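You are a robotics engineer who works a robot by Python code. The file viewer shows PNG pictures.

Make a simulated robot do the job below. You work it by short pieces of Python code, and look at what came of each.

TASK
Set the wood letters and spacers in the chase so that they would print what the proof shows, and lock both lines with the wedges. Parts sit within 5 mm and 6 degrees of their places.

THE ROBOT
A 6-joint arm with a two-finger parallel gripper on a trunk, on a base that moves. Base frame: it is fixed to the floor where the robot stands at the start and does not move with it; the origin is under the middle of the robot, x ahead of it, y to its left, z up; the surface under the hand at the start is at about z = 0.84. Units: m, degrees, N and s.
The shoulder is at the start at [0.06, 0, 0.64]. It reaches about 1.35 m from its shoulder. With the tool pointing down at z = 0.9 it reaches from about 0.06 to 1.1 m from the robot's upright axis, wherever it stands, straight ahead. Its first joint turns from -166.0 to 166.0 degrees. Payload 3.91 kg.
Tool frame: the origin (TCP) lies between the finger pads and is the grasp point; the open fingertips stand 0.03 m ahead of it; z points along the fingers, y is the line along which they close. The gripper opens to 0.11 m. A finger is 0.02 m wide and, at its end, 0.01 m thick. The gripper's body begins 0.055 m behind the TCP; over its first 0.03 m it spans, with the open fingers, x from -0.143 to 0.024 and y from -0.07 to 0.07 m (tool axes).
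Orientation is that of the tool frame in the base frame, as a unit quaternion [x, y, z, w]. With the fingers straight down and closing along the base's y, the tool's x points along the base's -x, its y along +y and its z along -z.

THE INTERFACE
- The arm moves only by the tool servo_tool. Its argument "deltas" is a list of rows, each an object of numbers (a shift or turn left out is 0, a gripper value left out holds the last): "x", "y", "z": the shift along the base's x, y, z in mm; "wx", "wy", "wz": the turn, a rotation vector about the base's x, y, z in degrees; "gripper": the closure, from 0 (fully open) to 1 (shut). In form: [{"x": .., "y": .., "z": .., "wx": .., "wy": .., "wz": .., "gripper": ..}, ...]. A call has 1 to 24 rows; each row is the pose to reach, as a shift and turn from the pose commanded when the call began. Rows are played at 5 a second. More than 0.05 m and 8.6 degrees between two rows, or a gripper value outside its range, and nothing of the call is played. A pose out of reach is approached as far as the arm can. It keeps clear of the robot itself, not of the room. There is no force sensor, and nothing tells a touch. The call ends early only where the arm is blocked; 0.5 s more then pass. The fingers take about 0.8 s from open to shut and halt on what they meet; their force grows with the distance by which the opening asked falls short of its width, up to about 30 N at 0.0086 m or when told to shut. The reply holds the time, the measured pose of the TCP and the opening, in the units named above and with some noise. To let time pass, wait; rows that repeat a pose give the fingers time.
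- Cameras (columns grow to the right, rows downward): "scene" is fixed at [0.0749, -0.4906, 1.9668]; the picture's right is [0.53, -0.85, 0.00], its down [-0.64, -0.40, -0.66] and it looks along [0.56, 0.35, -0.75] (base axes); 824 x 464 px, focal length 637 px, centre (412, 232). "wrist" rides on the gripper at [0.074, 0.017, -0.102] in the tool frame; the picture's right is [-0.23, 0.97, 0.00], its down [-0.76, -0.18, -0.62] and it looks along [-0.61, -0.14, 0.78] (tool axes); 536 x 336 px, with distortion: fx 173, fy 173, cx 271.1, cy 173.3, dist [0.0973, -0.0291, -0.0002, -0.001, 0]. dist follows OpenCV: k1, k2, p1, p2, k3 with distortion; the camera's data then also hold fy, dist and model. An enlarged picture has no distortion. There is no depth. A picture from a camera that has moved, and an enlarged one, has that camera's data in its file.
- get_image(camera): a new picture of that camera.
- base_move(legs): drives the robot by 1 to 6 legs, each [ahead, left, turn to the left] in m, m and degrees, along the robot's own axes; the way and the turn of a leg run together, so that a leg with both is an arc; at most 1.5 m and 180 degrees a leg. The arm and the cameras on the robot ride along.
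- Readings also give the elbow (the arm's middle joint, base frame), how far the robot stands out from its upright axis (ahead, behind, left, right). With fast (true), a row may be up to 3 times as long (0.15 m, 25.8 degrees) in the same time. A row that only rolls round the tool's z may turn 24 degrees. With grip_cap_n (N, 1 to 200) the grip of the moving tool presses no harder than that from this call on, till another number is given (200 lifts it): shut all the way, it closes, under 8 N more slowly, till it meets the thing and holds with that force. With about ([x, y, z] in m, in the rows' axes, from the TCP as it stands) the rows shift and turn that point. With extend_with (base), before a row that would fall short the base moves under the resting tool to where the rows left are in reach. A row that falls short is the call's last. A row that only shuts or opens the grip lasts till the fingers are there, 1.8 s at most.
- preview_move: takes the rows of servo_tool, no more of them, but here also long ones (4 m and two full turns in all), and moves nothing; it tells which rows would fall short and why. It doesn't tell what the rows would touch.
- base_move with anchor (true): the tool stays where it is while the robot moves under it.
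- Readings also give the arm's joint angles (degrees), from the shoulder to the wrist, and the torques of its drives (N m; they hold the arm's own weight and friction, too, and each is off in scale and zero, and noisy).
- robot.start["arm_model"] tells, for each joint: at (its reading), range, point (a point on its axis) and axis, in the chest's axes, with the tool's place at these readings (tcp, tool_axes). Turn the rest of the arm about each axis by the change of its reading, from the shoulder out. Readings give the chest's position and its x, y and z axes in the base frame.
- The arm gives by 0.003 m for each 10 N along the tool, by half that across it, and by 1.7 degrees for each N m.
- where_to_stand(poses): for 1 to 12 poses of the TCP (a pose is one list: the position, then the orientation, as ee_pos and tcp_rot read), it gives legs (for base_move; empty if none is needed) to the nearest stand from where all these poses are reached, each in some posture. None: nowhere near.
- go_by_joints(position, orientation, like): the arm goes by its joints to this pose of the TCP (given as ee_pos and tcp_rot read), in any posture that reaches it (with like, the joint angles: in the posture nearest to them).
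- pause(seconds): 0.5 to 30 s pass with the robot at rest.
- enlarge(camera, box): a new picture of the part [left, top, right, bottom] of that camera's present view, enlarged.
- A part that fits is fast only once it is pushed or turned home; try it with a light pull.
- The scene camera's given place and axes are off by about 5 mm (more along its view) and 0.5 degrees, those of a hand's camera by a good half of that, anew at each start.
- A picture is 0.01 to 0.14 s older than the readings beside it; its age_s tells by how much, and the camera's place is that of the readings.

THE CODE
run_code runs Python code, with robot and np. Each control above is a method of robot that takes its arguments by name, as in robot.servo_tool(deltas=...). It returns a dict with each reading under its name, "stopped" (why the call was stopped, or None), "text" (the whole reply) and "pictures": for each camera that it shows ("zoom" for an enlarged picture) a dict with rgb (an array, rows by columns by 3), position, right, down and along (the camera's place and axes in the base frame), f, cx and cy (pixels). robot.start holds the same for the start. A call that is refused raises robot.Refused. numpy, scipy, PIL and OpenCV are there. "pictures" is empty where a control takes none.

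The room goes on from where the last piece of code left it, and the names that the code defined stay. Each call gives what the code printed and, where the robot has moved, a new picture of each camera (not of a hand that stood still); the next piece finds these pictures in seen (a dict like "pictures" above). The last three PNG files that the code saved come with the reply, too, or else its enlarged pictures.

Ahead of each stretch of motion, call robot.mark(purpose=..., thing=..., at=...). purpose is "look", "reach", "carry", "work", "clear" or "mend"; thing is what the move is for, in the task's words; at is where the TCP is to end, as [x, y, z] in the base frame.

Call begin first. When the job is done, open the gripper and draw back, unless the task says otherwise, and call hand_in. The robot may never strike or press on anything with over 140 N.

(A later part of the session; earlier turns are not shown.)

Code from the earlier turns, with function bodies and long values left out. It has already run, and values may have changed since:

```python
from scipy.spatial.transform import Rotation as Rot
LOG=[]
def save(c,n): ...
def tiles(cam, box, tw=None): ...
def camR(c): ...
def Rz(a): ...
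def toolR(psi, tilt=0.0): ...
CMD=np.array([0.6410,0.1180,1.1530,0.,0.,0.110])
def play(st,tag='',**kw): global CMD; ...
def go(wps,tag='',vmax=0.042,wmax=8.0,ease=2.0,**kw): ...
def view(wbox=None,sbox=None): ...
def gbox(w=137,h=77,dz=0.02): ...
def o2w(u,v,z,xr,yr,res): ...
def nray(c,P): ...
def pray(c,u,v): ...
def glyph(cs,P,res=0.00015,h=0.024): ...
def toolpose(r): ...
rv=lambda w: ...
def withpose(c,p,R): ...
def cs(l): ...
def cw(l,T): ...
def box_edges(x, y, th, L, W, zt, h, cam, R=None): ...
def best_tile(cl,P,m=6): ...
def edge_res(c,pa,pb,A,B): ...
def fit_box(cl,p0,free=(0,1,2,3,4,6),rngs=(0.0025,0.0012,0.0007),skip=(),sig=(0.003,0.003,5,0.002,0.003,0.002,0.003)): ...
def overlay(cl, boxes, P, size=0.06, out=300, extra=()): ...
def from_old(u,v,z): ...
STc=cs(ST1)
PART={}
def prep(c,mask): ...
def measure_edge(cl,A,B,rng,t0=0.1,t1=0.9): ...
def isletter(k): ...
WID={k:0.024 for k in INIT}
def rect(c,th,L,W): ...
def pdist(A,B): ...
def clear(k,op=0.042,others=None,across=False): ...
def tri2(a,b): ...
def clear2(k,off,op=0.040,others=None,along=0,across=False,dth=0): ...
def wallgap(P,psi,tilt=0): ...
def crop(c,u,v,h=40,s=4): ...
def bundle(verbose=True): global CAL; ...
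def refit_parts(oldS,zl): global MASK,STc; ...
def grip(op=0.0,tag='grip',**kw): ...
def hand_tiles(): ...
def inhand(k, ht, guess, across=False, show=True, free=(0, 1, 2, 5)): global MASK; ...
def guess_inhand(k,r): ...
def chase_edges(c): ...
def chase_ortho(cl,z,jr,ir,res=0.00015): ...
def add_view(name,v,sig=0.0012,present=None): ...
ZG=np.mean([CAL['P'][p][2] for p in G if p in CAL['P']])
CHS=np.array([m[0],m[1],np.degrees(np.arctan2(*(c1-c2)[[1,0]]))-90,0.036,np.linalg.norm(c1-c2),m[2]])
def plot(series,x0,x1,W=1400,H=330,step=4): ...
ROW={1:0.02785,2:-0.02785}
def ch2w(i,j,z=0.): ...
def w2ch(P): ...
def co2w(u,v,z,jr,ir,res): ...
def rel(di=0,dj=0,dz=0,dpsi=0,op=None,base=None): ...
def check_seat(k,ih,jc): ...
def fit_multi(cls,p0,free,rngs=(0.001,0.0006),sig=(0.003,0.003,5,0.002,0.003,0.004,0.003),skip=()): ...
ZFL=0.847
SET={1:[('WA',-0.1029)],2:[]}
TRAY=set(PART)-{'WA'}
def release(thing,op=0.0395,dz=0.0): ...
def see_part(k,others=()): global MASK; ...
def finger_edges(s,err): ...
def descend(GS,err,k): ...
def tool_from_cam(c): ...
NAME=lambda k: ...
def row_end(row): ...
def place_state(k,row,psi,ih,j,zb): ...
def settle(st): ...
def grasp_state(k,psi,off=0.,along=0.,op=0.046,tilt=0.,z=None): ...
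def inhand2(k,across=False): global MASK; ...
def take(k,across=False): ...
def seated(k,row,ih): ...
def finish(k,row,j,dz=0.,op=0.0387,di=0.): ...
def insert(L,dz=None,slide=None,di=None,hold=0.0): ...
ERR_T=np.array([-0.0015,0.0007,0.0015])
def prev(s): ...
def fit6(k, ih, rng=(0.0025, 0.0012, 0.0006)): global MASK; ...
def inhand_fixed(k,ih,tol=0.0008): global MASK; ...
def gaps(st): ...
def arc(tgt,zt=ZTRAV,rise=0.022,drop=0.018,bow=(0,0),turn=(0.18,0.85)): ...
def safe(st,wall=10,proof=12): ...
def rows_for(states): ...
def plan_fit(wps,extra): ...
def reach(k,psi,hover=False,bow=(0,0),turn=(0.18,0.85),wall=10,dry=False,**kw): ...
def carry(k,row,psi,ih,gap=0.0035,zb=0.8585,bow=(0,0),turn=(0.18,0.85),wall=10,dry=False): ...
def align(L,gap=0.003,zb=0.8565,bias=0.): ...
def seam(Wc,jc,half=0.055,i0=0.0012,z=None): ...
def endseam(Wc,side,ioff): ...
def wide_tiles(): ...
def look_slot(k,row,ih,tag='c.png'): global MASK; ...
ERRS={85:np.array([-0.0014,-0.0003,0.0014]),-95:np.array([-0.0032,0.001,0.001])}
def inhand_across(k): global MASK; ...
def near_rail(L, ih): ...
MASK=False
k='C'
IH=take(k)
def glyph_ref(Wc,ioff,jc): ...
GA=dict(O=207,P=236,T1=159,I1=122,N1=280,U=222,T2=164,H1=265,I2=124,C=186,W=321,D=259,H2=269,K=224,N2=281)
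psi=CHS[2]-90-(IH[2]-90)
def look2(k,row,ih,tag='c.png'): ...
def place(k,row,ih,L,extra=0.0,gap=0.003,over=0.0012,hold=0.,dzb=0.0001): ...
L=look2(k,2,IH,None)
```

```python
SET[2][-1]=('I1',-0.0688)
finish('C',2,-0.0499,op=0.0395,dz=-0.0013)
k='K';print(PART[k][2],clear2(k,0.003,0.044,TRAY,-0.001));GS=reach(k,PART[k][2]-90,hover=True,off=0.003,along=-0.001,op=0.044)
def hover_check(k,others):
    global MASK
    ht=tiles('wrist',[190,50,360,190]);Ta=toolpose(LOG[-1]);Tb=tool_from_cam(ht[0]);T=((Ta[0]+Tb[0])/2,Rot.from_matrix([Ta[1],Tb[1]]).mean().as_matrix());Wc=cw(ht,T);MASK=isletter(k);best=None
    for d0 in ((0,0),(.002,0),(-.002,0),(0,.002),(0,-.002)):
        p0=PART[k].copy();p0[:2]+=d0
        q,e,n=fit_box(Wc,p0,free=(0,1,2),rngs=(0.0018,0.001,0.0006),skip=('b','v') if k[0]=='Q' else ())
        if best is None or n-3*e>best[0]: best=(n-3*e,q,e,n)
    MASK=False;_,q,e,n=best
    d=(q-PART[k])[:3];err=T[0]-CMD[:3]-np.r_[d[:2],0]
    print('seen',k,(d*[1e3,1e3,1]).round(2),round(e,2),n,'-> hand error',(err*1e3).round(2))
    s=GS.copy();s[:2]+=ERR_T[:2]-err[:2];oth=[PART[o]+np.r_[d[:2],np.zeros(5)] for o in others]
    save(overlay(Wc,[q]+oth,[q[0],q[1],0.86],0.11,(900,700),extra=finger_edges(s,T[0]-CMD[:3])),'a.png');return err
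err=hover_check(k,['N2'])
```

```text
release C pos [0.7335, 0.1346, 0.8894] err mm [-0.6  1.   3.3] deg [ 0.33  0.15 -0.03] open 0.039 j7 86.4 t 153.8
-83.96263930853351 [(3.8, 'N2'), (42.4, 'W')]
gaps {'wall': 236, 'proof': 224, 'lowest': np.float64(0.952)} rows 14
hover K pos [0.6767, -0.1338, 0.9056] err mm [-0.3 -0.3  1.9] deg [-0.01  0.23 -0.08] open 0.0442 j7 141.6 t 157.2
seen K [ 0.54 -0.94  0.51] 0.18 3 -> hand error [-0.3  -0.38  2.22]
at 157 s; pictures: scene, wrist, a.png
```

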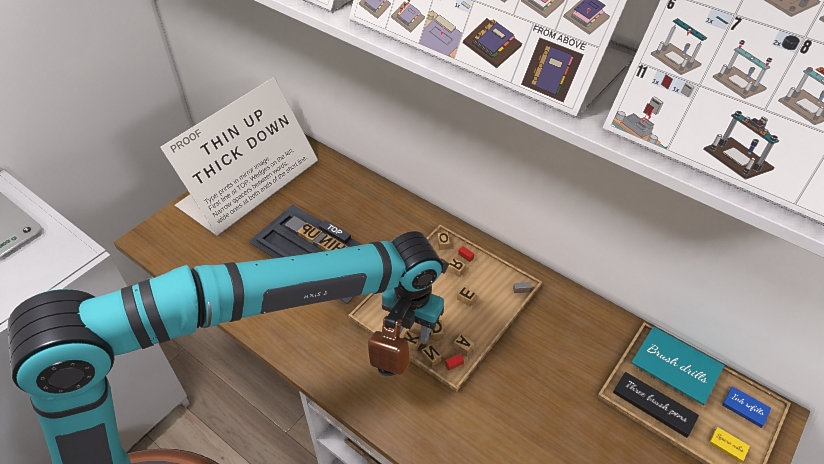

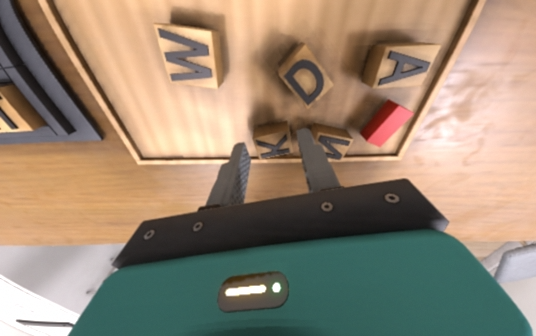

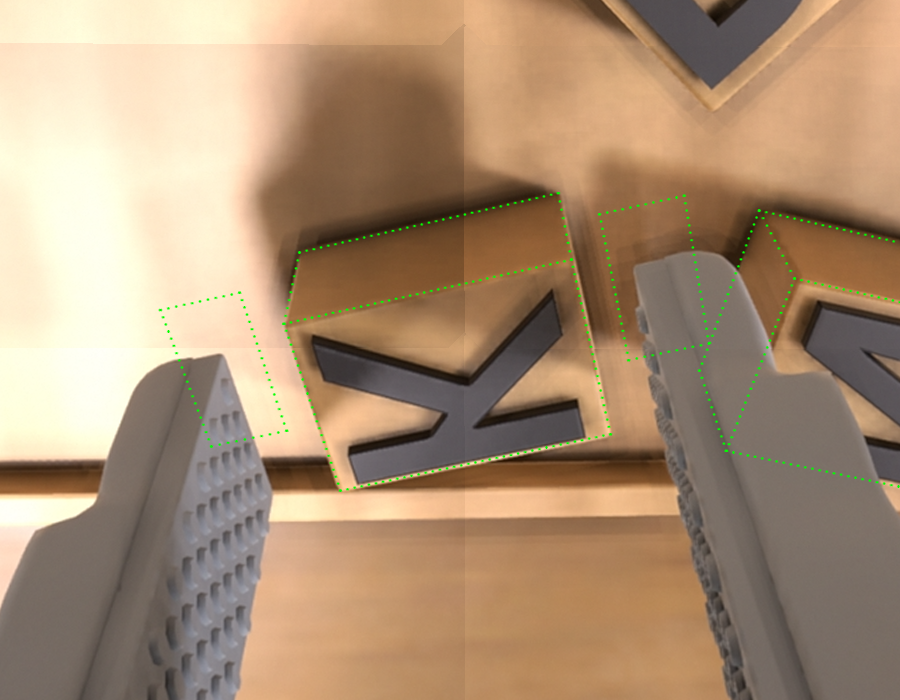

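```python
GS[2]-=0.0005
r=descend(GS,err,k);print(r['joint torques'])
IH=take(k)
assert abs(IH[2]-90)<2 and 0.032<LOG[-1]['opening']<0.0345
ERR_C=np.array([-0.0032,0.0006,0.0014])
psi=CHS[2]-90-(IH[2]-90)
r=carry(k,2,psi,IH,gap=0.004)
L=look2(k,2,IH)
```

```text
down K pos [0.6751, -0.1332, 0.889] err mm [-0.7 -0.8  2.8] deg [-0.01  0.23 -0.08] open 0.0442 j7 141.6 t 158.3
[0.15, -25.18, 1.2, -20.57, 0.01, 0.04, -0.16]
grip K pos [0.6746, -0.1329, 0.8883] err mm [-1.2 -0.5  2.1] deg [ 0.21  0.36 -0.08] open 0.0335 j7 141.5 t 159.2
tq [0.69, -24.6, 0.85, -20.86, 0.1, 0.06, -0.22]
in hand K [  2.65   0.1  -20.04] yaw 88.27 1.01 6 guess [  2.6   0.2 -20.9] 90.0
gaps {'wall': 238, 'proof': 195, 'lowest': np.float64(0.949)} rows 15
over slot K pos [0.7355, 0.1647, 0.8974] err mm [-0.8  1.   0.3] deg [ 0.32 -0.01  0.2 ] open 0.0334 j7 87.0 t 162.7
slip [0.03 0.55 0.62] 0.71 4
seam off 2.37 mm, yaw -0.04 deg, n 15/15, j -9..33
[('H2', -0.16, 1.84), ('I2', -0.58, 1.81), ('N1', -0.29, 1.65), ('U', -0.25, 1.42), ('P', -0.84, -0.72)]
di -0.56 yaw 0.26 gap 3.48 j -22.42 joff 1.65 bottom 857.6 err [-2.7 -0.1  0.5] tq [-0.17, -21.59, 1.12, -20.82, -0.06, -0.28, -0.1]
at 163 s; pictures: scene, wrist, b.png, c.png
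```

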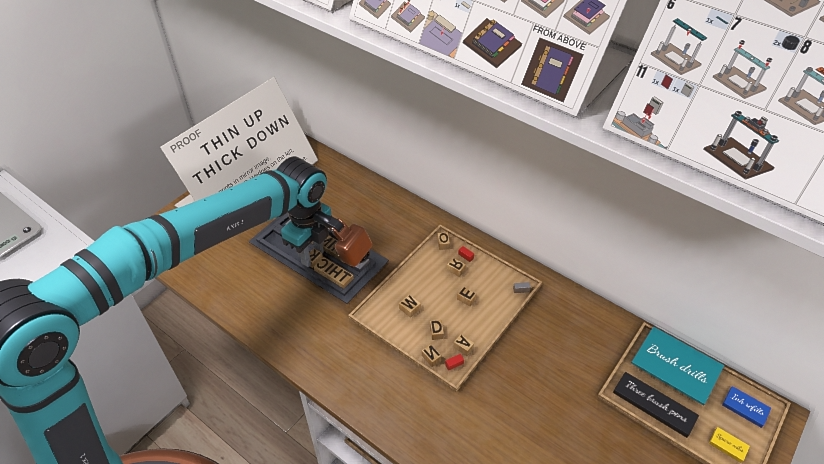

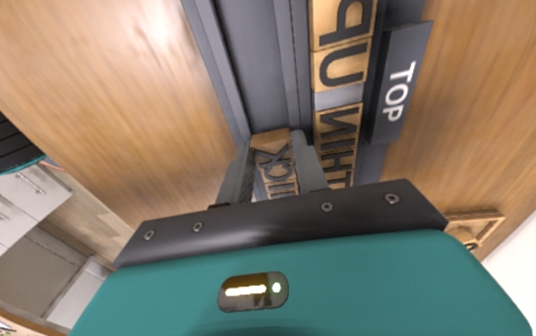

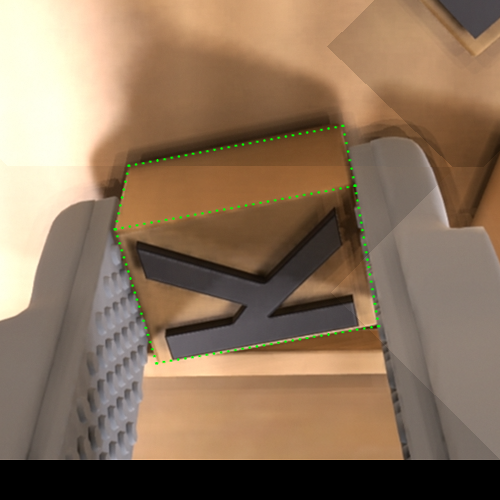

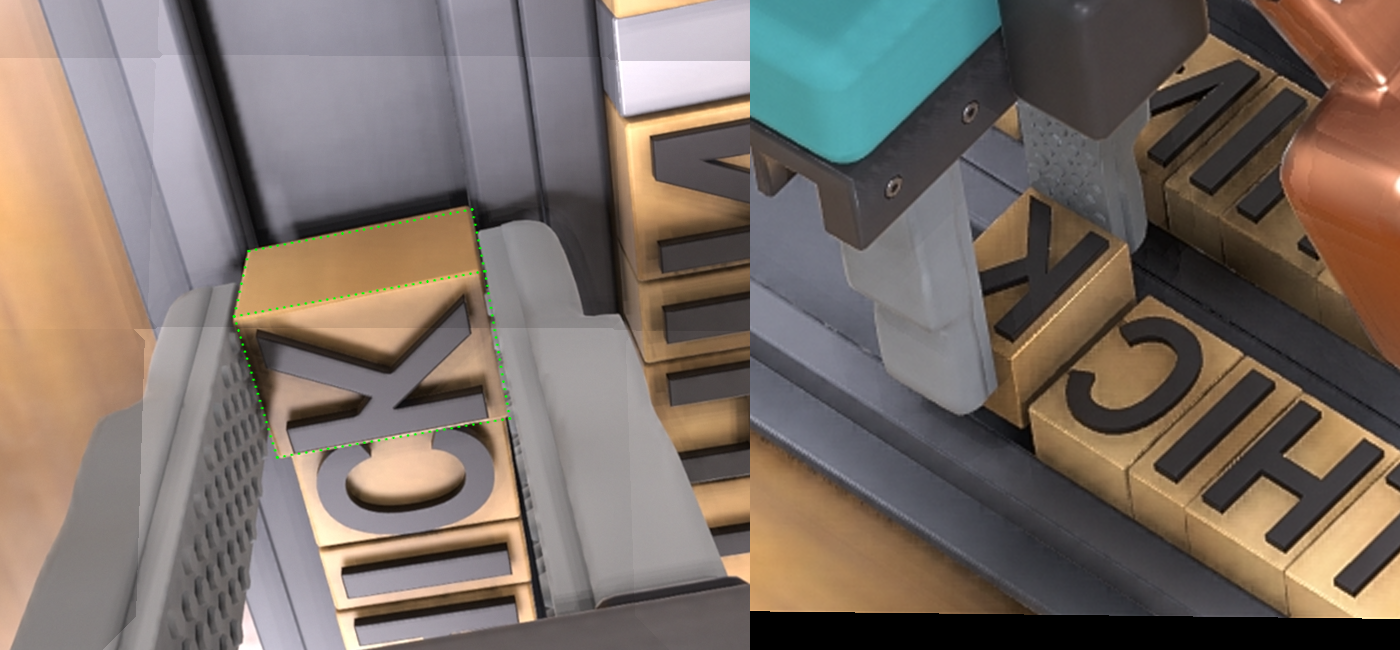

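```python
cl=cw(hand_tiles(),(np.zeros(3),toolR(0,0)));MASK=True
E=box_edges(*IH,cl[0]['position']);sk=tuple(n for A,B,n in E if min(A[1],B[1])>0.004 and abs(A[0]-B[0])>0.004)
q,e,n=fit_box(cl,IH,free=(0,1,2),rngs=(0.001,0.0006),skip=sk,sig=(0.002,0.0005,2,0.002,0.003,0.0003,0.003));MASK=False
print(q,e,n);IH=q
L=look2(k,2,IH,None)
L2=place(k,2,IH,L)
```

```text
[ 2.56027454e-03  3.86981913e-04  8.95150593e+01  3.37000000e-02
  2.37000000e-02 -2.00429013e-02  2.00000000e-02] 1.4459600297853312 6
slip [ 0.08  0.18 -0.29] 0.64 4
seam off 2.37 mm, yaw -0.04 deg, n 15/15, j -9..33
[('H2', -0.18, 1.82), ('I2', -0.6, 1.82), ('N1', -0.28, 1.65), ('U', -0.25, 1.42), ('P', -0.85, -0.71)]
di -0.85 yaw 1.50 gap 3.58 j -22.32 joff 1.65 bottom 857.6 err [-2.7 -0.1  0.5] tq [-0.17, -21.59, 1.12, -20.82, -0.06, -0.28, -0.1]
align pos [0.7353, 0.1627, 0.8968] err mm [-0.1 -0.5  0.7] deg [ 0.32 -0.01  0.24] open 0.0334 j7 88.5 t 163.4
slip [ 0.08  0.22 -0.19] 0.63 4
seam off 2.69 mm, yaw -0.06 deg, n 15/16, j -11..31
[('T2', 0.25, 2.13), ('H2', -0.46, 1.62), ('I2', -0.31, 1.65), ('N1', -0.31, 1.53), ('U', -0.3, 1.24)]
di 0.31 yaw -0.01 gap 2.20 j -23.70 joff 1.62 bottom 856.8 err [-3.  -0.8  0.8] tq [0.64, -21.57, 0.73, -21.43, 0.08, -0.1, -0.19]
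insert pos [0.7341, 0.1601, 0.8886] err mm [-1.4  0.3  2.2] deg [ 0.32 -0.01  0.24] open 0.0334 j7 88.1 t 164.7
slip [ 0.21  0.26 -0.74] 0.71 3
seam off 2.00 mm, yaw -0.18 deg, n 15/19, j -13..29
[('T2', -0.53, 2.01), ('H2', -0.11, 0.79), ('I2', -0.03, 0.82), ('N1', -0.06, 0.98), ('U', 0.07, 0.9)]
di 0.04 yaw 0.07 gap 0.24 j -25.66 joff 0.90 bottom 848.9 err [-2.9  0.6  2.6] tq [0.96, -22.05, 0.97, -20.17, -0.11, 0.02, -0.23]
at 165 s; pictures: scene, wrist, c.png
```

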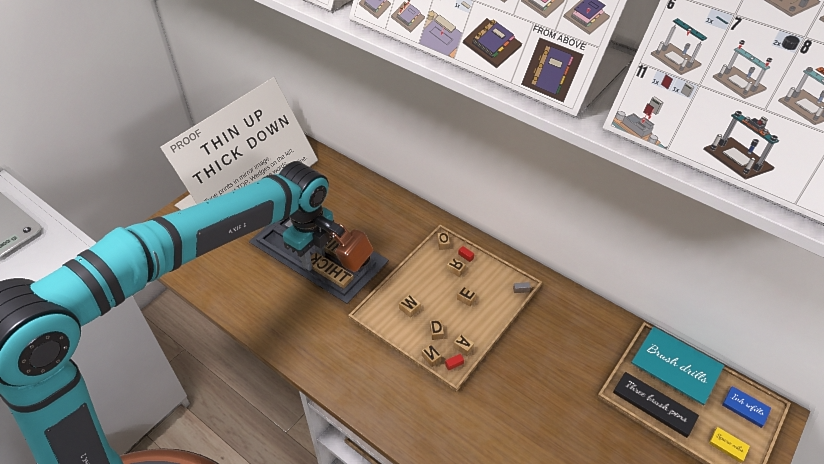

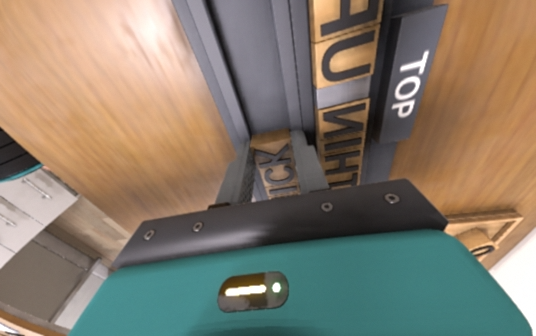

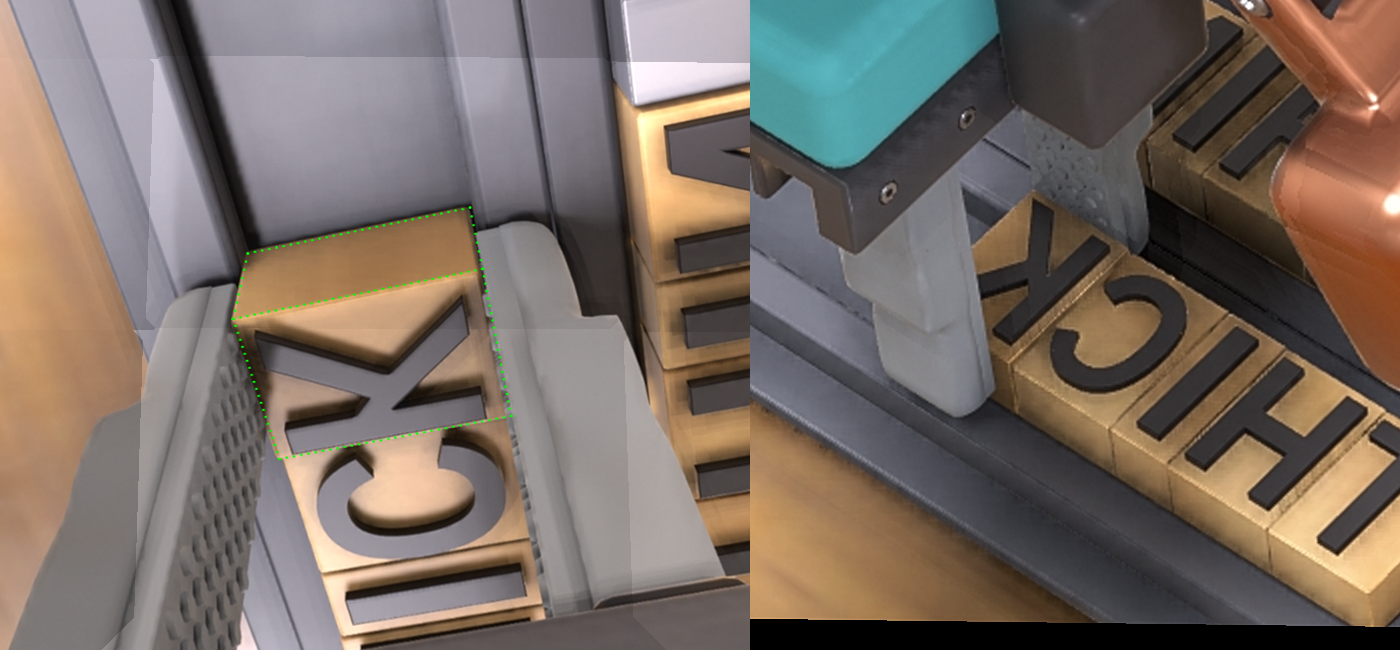

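```python
k='S2';ps=PART[k][2]-90
print(reach(k,ps,tilt=12,z=0.8885,op=0.045,dry=True),prev(grasp_state(k,ps,tilt=12,z=0.8885)))
finish('K',2,-0.0259,op=0.0395,dz=-0.0006)
GS=reach(k,ps,tilt=12,z=0.8883,op=0.045)
IH=take(k)
```

```text
({'wall': 19, 'proof': 200, 'lowest': np.float64(0.91)}, 17, {}) every row is in reach
release K pos [0.7332, 0.1605, 0.8879] err mm [-2.3  0.7  2.1] deg [ 0.32 -0.01  0.24] open 0.0391 j7 88.2 t 165.3
gaps {'wall': 19, 'proof': 200, 'lowest': np.float64(0.91)} rows 17
down S2 pos [0.9075, -0.2726, 0.8874] err mm [-2.6  0.3  1.3] deg [ 0.24 -0.03 -0.16] open 0.0454 j7 106.6 t 169.8
grip S2 pos [0.9075, -0.2722, 0.8873] err mm [-2.6  0.7  1.2] deg [ 0.16 -0.17 -0.17] open 0.0334 j7 106.6 t 171.0
tq [-0.3, -43.9, 0.97, -21.25, 0.16, -0.29, -0.18]
in hand S2 [ -7.81   0.1  -22.3 ] yaw 90.03 0.44 6 guess [ -6.9   0.2 -21.8] 90.0
at 171 s; pictures: scene, wrist, b.png
```

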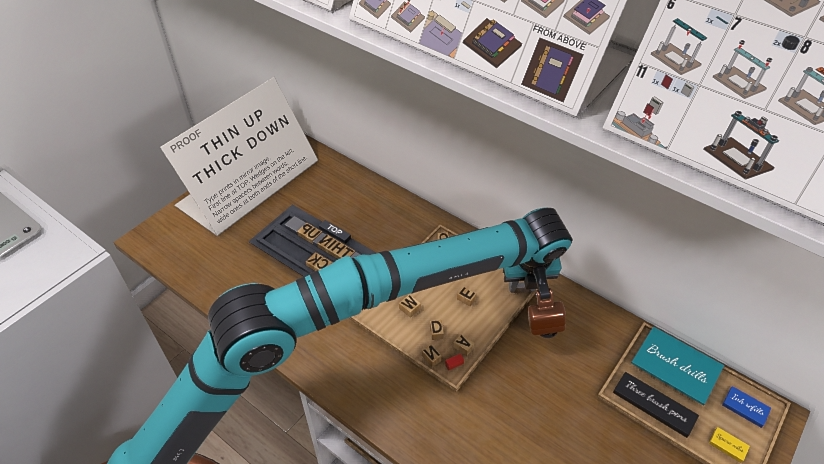

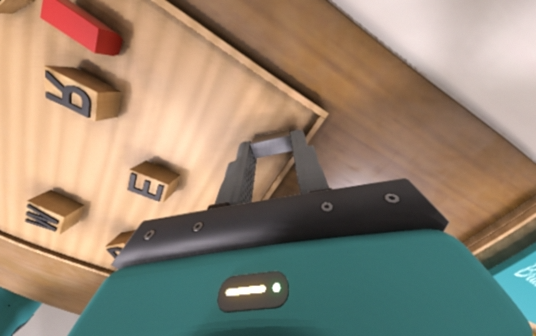

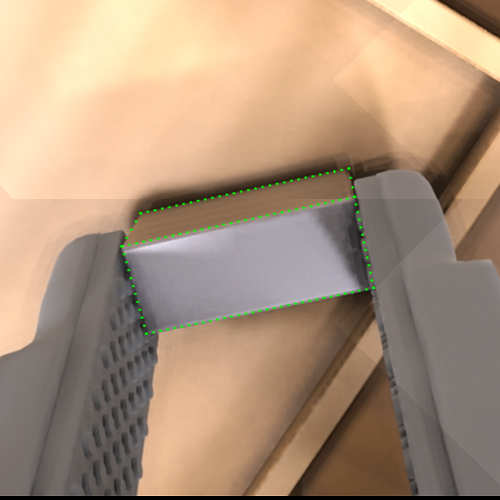

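```python
psi=CHS[2]-90-(IH[2]-90)
r=carry(k,2,psi,IH,gap=0.0105)
L=look2(k,2,IH)
```

```text
gaps {'wall': 19, 'proof': 210, 'lowest': np.float64(0.921)} rows 16
over slot S2 pos [0.7374, 0.1804, 0.8997] err mm [-0.1  1.7  2.3] deg [ 0.18 -0.17 -0.28] open 0.0334 j7 82.8 t 175.1
slip [0.1  0.11 0.1 ] 1.42 4
seam off 2.98 mm, yaw -0.19 deg, n 17/17, j 10..58
[('I2', -0.13, 1.01), ('N1', -0.12, 1.02), ('U', -0.12, 1.01), ('P', 0.14, 0.92), ('K', -0.29, 1.48)]
di -0.21 yaw -0.08 gap 10.59 j 3.69 joff 1.01 bottom 858.9 err [-3.1  0.6  1.8] tq [0.58, -21.66, 1.0, -20.85, 0.28, -0.24, -0.26]
at 175 s; pictures: scene, wrist, c.png
```

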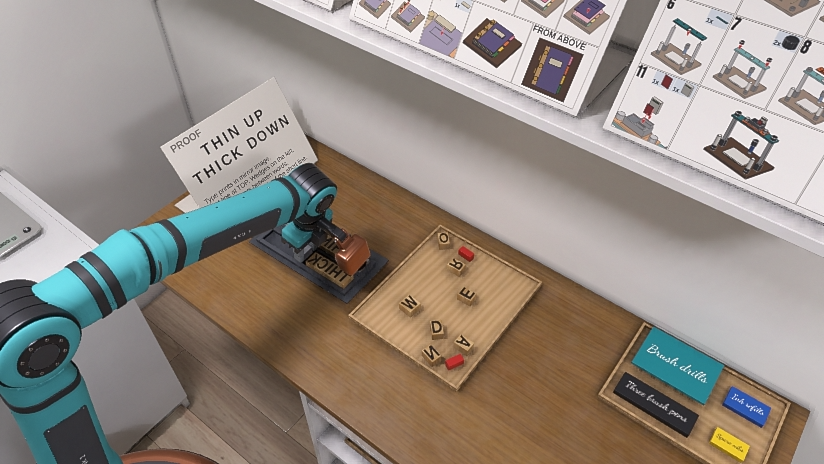

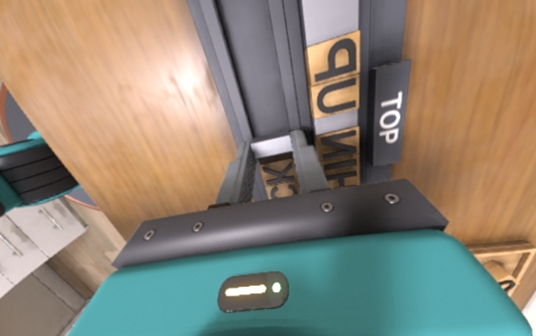

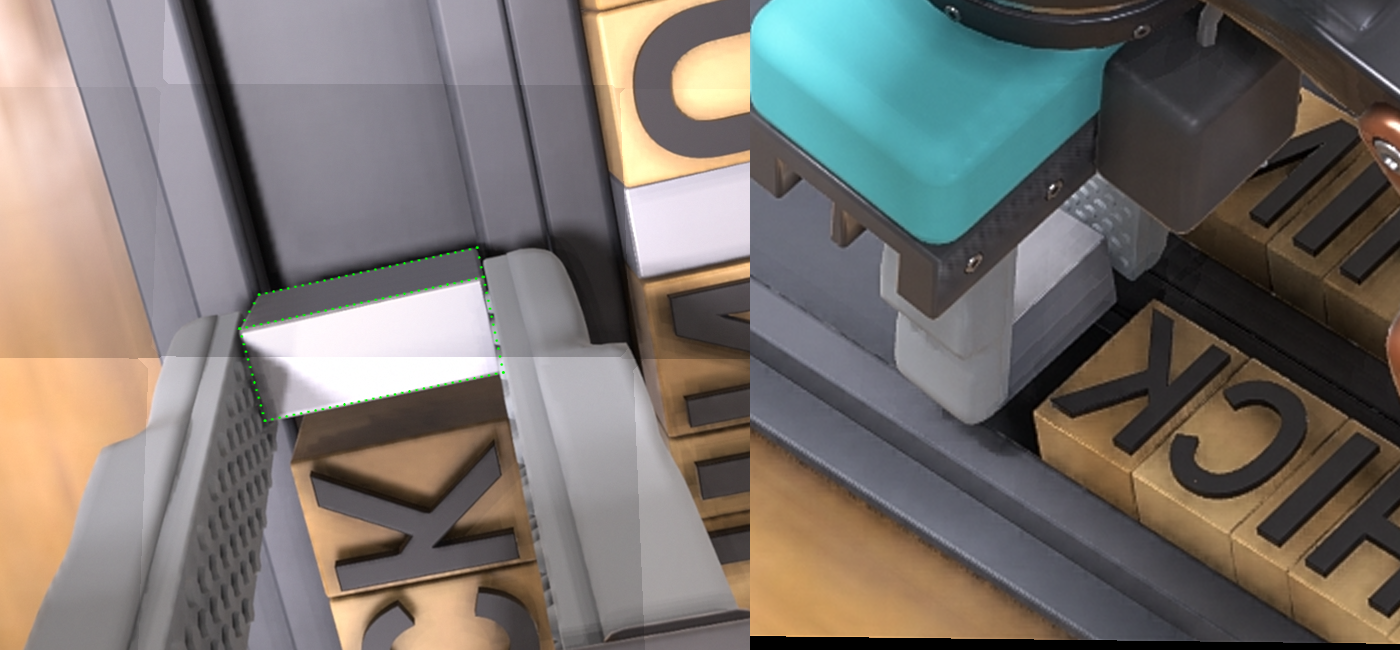

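```python
d=-0.0003
r=play([rel(d,-0.0003,-0.002),rel(d,-0.0006,-0.0055),rel(d,-0.001,-0.0095),rel(d,-0.001,-0.0117)],'insert')
L2=look2(k,2,IH)
```

```text
insert pos [0.7362, 0.1785, 0.8881] err mm [-0.9  0.8  2.4] deg [ 0.18 -0.17 -0.28] open 0.0334 j7 82.4 t 176.2
slip [0.15 0.15 0.43] 1.5 4
seam off 1.87 mm, yaw -0.11 deg, n 17/20, j 8..56
[('I2', -0.28, 1.14), ('N1', -0.27, 1.16), ('U', -0.22, 1.06), ('P', 0.03, 0.93), ('K', -0.35, 1.62)]
di 0.05 yaw -0.17 gap 8.73 j 1.83 joff 1.10 bottom 847.9 err [-3.1 -0.3  2.4] tq [0.44, -22.43, 0.71, -20.78, 0.18, -0.2, -0.15]
at 176 s; pictures: scene, wrist, c.png
```

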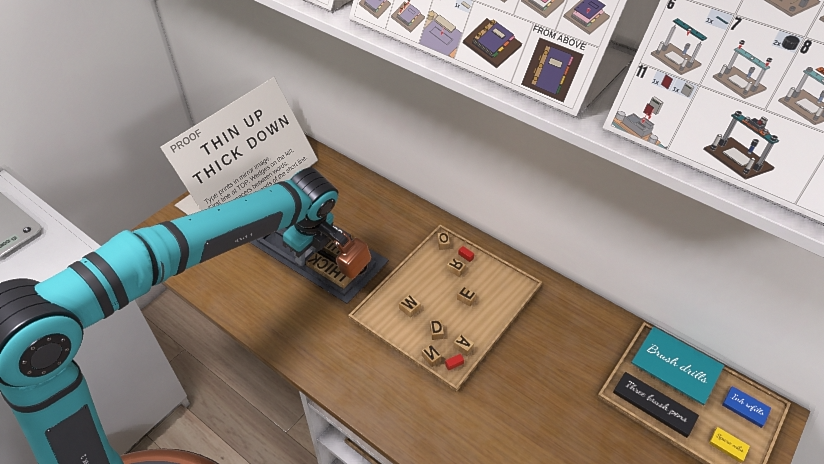

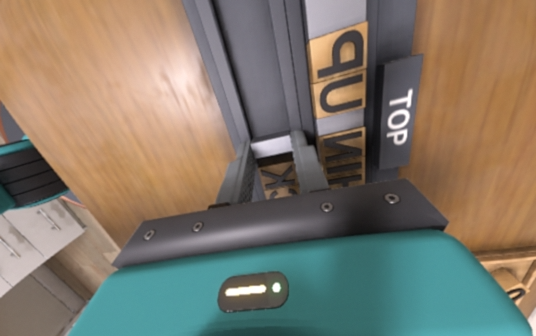

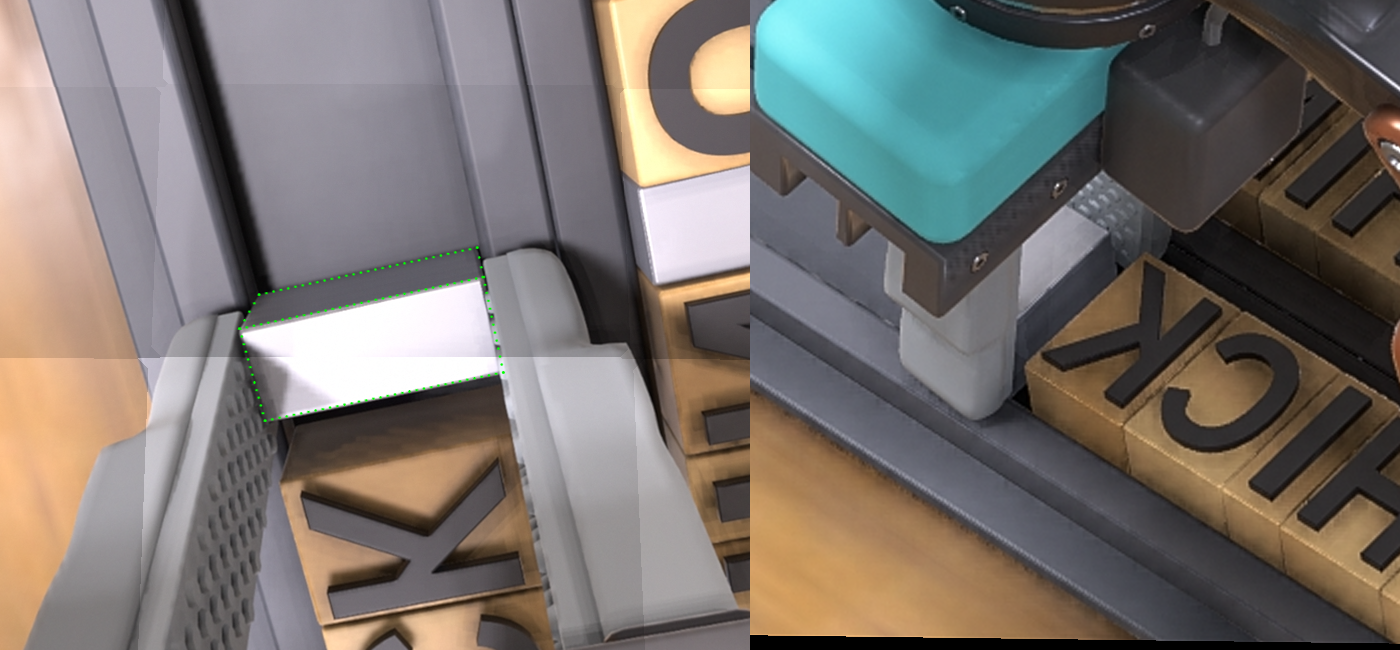

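```python
finish('S2',2,0.0018,op=0.0395,dz=-0.0004)
k='D';print(PART[k][2],clear2(k,0,0.046,TRAY));GS=reach(k,PART[k][2]+90)
IH=take(k)
```

```text
release S2 pos [0.7351, 0.1777, 0.8874] err mm [-2.  -0.   2.1] deg [ 0.19 -0.01 -0.26] open 0.0419 j7 82.4 t 177.0
-142.88404566340816 [(9.1, 'N2'), (32.9, 'W')]
gaps {'wall': 145, 'proof': 211, 'lowest': np.float64(0.922)} rows 14
down D pos [0.722, -0.1639, 0.8877] err mm [-1.6  1.5  1. ] deg [0.26 0.   0.16] open 0.046 j7 20.1 t 180.4
grip D pos [0.7217, -0.1641, 0.8881] err mm [-1.9  1.3  1.4] deg [0.2  0.15 0.16] open 0.0329 j7 20.1 t 182.0
tq [-0.01, -29.27, 0.85, -20.69, 0.13, -0.35, -0.13]
in hand D [  1.1    0.1  -20.69] yaw 90.0 0.63 6 guess [  0.7   0.2 -20.4] 90.0
at 182 s; pictures: scene, wrist, b.png
```

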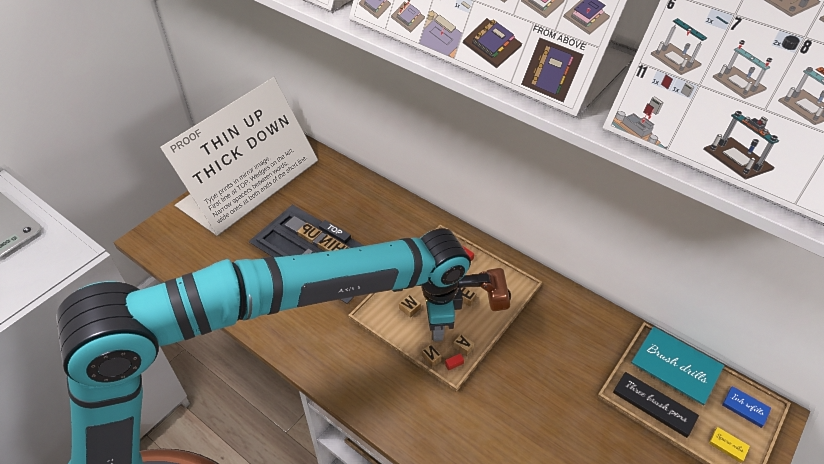

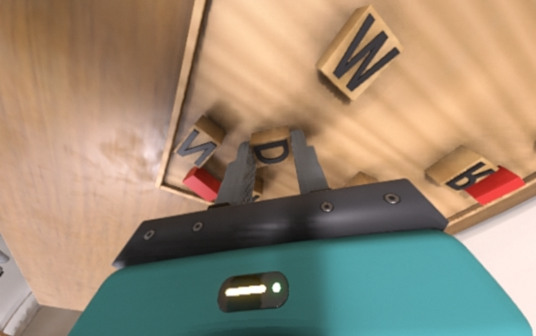

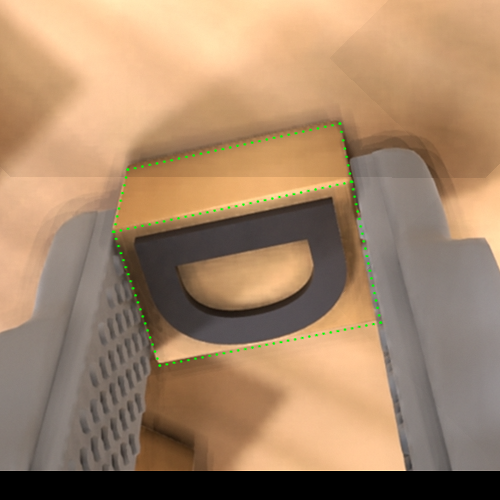

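```python
ERRS[85]=np.array([-0.0026,-0.0003,0.002]);ERR_C=ERRS[85]
psi=CHS[2]+90-(IH[2]-90)
r=carry(k,2,psi,IH,gap=0.004)
L=look2(k,2,IH)
```

```text
gaps {'wall': 138, 'proof': 97, 'lowest': np.float64(0.949)} rows 22
over slot D pos [0.7387, 0.2068, 0.899] err mm [-0.5 -0.6  1.8] deg [-0.16  0.17 -0.43] open 0.0329 j7 -86.4 t 187.4
slip [-0.77  0.38  0.17] 0.46 4
seam off 2.45 mm, yaw -0.24 deg, n 22/31, j -28..77
[('I2', -0.79, -0.01), ('N1', -0.77, -0.07), ('U', 0.19, -0.91), ('C', -0.37, 0.54), ('K', -0.57, 0.46)]
di 0.54 yaw -0.19 gap 3.00 j 23.80 joff -0.07 bottom 858.6 err [-3.2 -1.2  2.1] tq [-0.51, -21.04, 0.99, -21.18, 0.16, -0.22, -0.15]
at 187 s; pictures: scene, wrist, c.png
```

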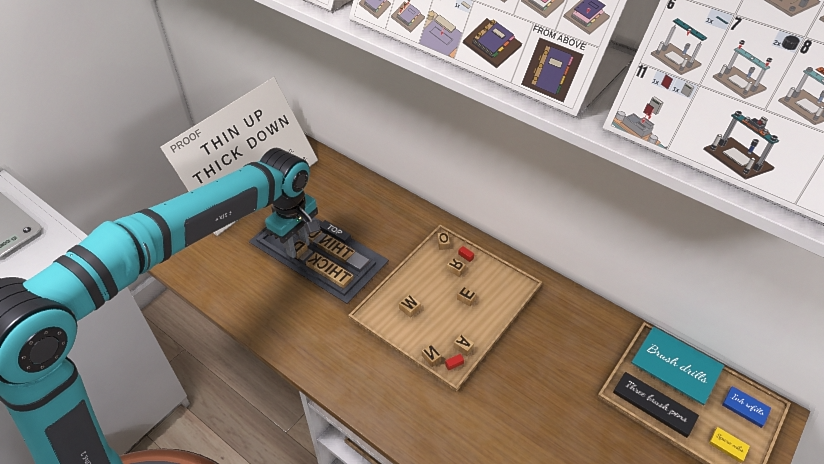

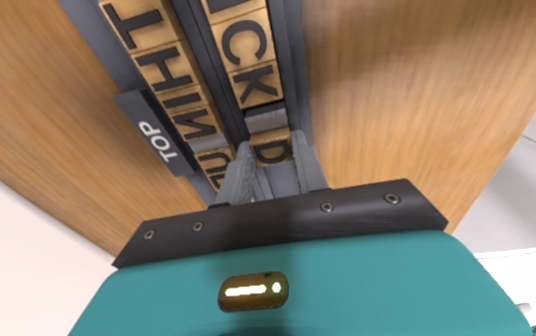

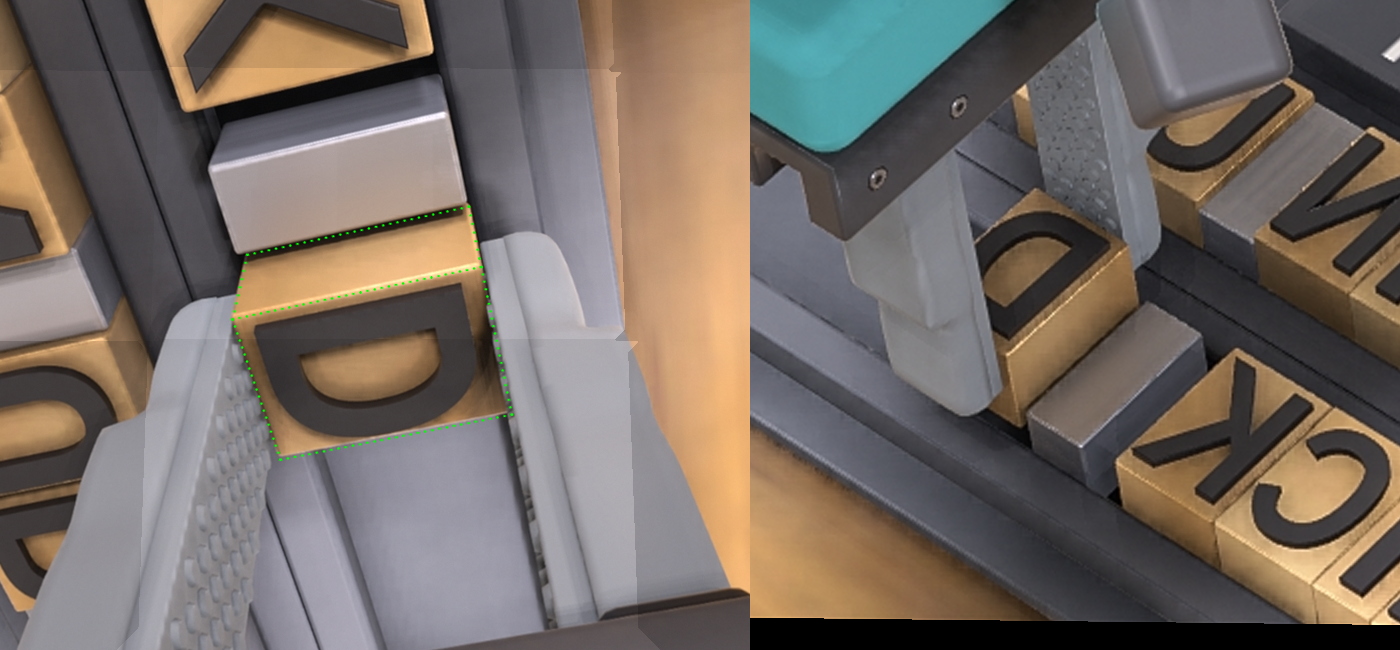

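```python
L2=place(k,2,IH,L,extra=0.0085,dzb=0.0003)
```

```text
align pos [0.7389, 0.208, 0.8978] err mm [-0.9  0.6  2.7] deg [-0.23  0.25 -0.43] open 0.0329 j7 -86.3 t 188.1
slip [1.55 0.41 0.1 ] 0.58 3
seam off 2.59 mm, yaw -0.19 deg, n 22/30, j -26..79
[('I2', -0.69, 0.67), ('N1', -0.67, 0.64), ('U', 0.06, -0.04), ('C', -0.35, 1.15), ('K', -0.57, 1.11)]
di 0.78 yaw -0.21 gap 3.60 j 24.40 joff 0.64 bottom 857.3 err [-3.9 -0.5  2.8] tq [-0.38, -22.0, 0.87, -20.96, 0.28, -0.22, -0.17]
still off
at 188 s; pictures: scene, wrist, 1225_zoom.png, 1226_zoom.png, 1227_zoom.png
```

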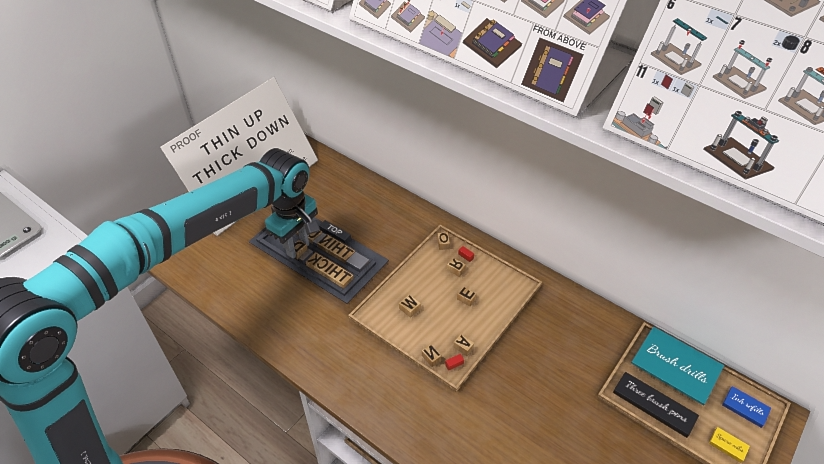

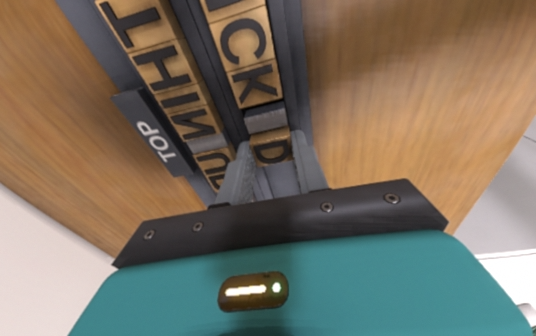

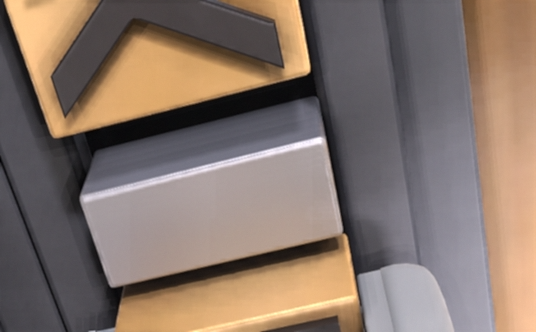

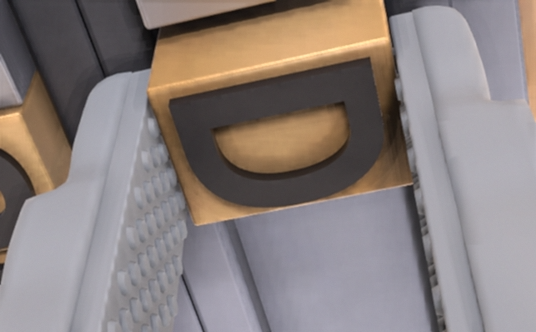

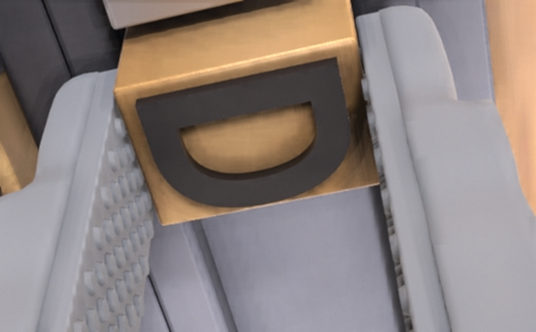

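```python
L=L2;L['di']=0.0007
L2=place(k,2,IH,L,extra=0.0085,dzb=0.0003)
```

```text
align pos [0.7396, 0.2061, 0.8965] err mm [-0.8 -0.6  2.1] deg [-0.23  0.25 -0.43] open 0.0329 j7 -86.4 t 188.8
slip [-0.77  0.41  0.01] 0.63 4
seam off 2.60 mm, yaw -0.16 deg, n 22/32, j -28..77
[('I2', -0.49, -0.52), ('N1', -0.46, -0.45), ('U', 0.7, -1.14), ('C', -0.41, -0.2), ('K', -0.65, -0.12)]
di 0.17 yaw -0.19 gap 3.09 j 23.89 joff -0.52 bottom 856.0 err [-4.  -0.4  2.3] tq [0.52, -21.51, 0.87, -20.72, 0.25, -0.22, -0.22]
insert pos [0.7391, 0.195, 0.8867] err mm [-0.5  1.   1. ] deg [-0.07  0.25 -0.43] open 0.0329 j7 -87.7 t 190.5
slip [-0.79  0.41  0.  ] 0.59 4
seam off 2.64 mm, yaw -0.26 deg, n 21/21, j -40..65
[('I2', -0.78, -0.56), ('N1', -0.95, -0.7), ('I1', -0.42, -0.45), ('C', -0.26, -0.65), ('K', -0.46, -1.14)]
di -0.27 yaw -0.14 gap -8.55 j 12.25 joff -0.63 bottom 846.2 err [-3.6  0.6  1.2] tq [3.83, -21.11, 0.6, -21.28, -0.44, -0.45, -0.13]
at 191 s; pictures: scene, wrist, c.png
```

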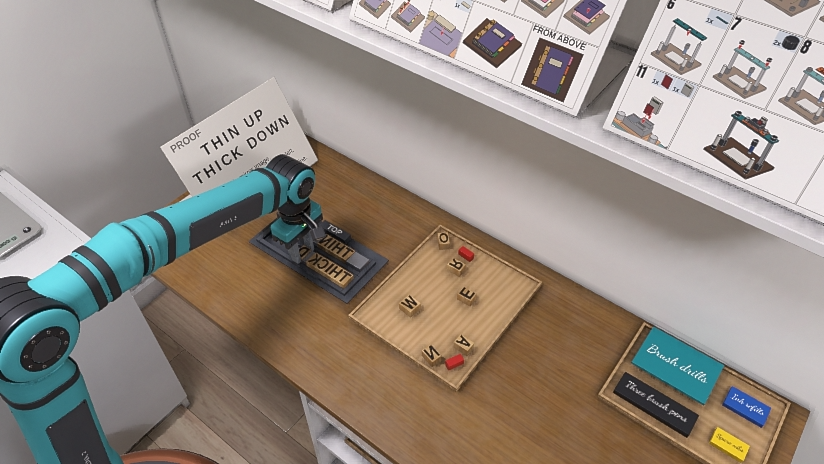

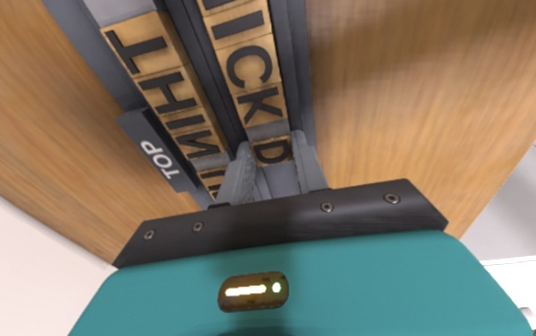

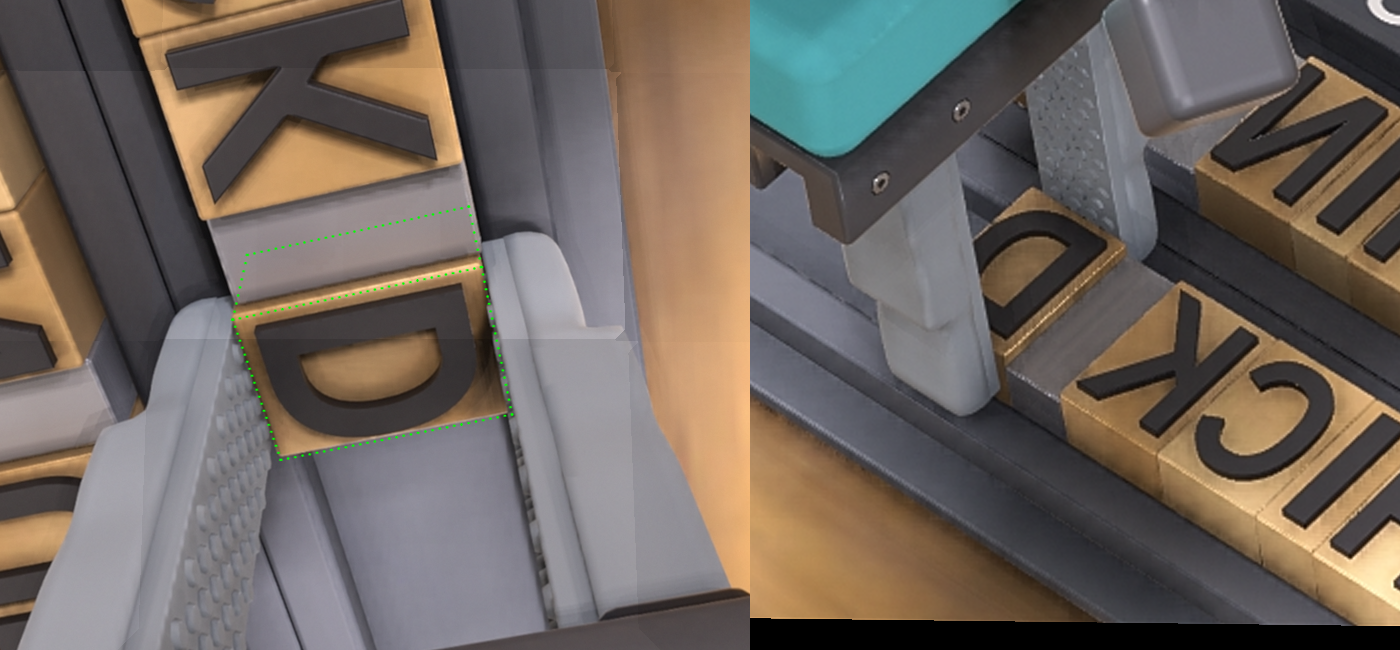

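```python
SET[2][-1]=('S2',-0.0069)
finish('D',2,0.0121,op=0.0395)
k='O';print(PART[k][2],clear2(k,0,0.046,TRAY));GS=reach(k,PART[k][2]+90)
IH=take(k)
```

```text
release D pos [0.7385, 0.1935, 0.8877] err mm [-1.1 -0.5  2. ] deg [0.01 0.32 0.14] open 0.039 j7 -88.3 t 191.1
36.89177172176058 [(57.0, 'Q1'), (19.2, 'Q1')]
gaps {'wall': 22, 'proof': 110, 'lowest': np.float64(0.939)} rows 13
down O pos [0.9414, -0.0579, 0.8877] err mm [-0.8 -0.   1. ] deg [ 0.1  -0.05 -0.12] open 0.0461 j7 -145.6 t 194.9
grip O pos [0.9407, -0.0571, 0.888] err mm [-1.5  0.8  1.3] deg [-0.05 -0.1  -0.12] open 0.0333 j7 -145.5 t 195.9
tq [-0.03, -40.23, 0.82, -21.15, 0.11, -0.06, -0.15]
in hand O [  1.49   0.1  -20.47] yaw 89.78 0.66 6 guess [  1.4  -0.4 -20.6] 90.0
at 196 s; pictures: scene, wrist, b.png
```

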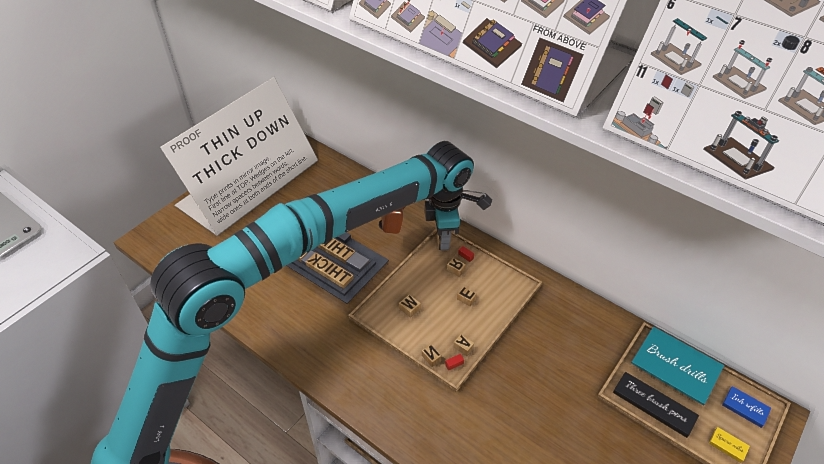

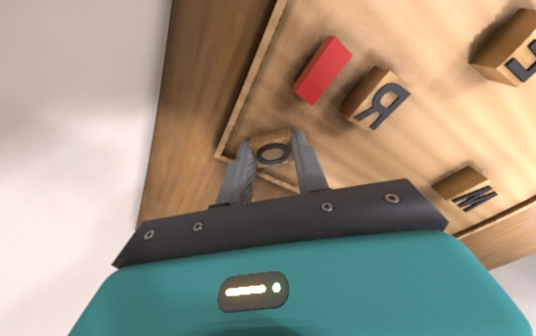

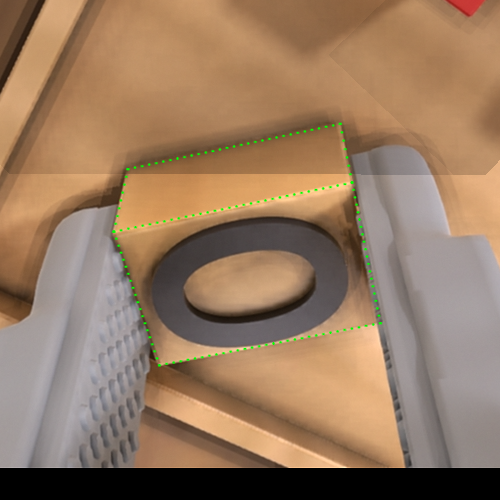

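```python
qt=tiles('wrist',[280,20,420,140]);T=toolpose(LOG[-1]);Wq=cw(qt,T)
MASK=True;rr,e,n=fit_box(Wq,PART['R'],free=(0,1,2),rngs=(0.002,0.001,0.0006));MASK=False;print('R',((rr-PART['R'])[:3]*[1e3,1e3,1]).round(2),e,n)
sh=np.r_[(rr-PART['R'])[:2],np.zeros(5)]
Wq2=[withpose(c,c['position']-np.r_[sh[:2],0],camR(c)) for c in Wq]
q,e,n=fit_multi([STc,Wq2],PART['Q1'],(0,1,2,3,4,5),rngs=(0.0015,0.0008),skip=('b','v'));print('Q1',q,PART['Q1'],e,n)
save(overlay(Wq2,[q],q[[0,1,5]],0.06,600),'a.png');Q1fit=q
ERRS[85]=np.array([-0.0033,-0.0005,0.002]);ERR_C=ERRS[85]
psi=CHS[2]+90-(IH[2]-90)
r=carry(k,2,psi,IH,gap=0.004)
L=look2(k,2,IH)
```

```text
R [ 0.21  0.76 -0.67] 0.559622341066286 6
Q1 [ 9.33610096e-01 -1.20405340e-01  7.87721671e+01  3.36359660e-02
  1.56697156e-02  8.66339148e-01  1.80000000e-02] [ 9.34285393e-01 -1.19983587e-01  7.92621085e+01  3.37000000e-02
  1.57000000e-02  8.65400000e-01  1.80000000e-02] 0.6238189236449164 [4, 3]
gaps {'wall': 22, 'proof': 84, 'lowest': np.float64(0.949)} rows 13
over slot O pos [0.7394, 0.222, 0.898] err mm [-1.7 -0.5  1. ] deg [-0.07  0.25  0.17] open 0.0333 j7 -85.8 t 199.7
slip [-0.2   0.33  0.04] 0.45 4
seam off 1.92 mm, yaw -0.09 deg, n 22/31, j -12..93
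[('I2', -0.64, -0.26), ('N1', -0.52, -0.29), ('U', -0.45, -0.37), ('P', -0.28, -0.55), ('K', -0.7, 0.12)]
di 0.32 yaw 0.25 gap 3.30 j 39.40 joff -0.33 bottom 857.6 err [-3.6 -1.1  1.1] tq [0.66, -21.75, 1.12, -20.68, 0.15, -0.22, -0.23]
at 200 s; pictures: scene, wrist, a.png, c.png
```

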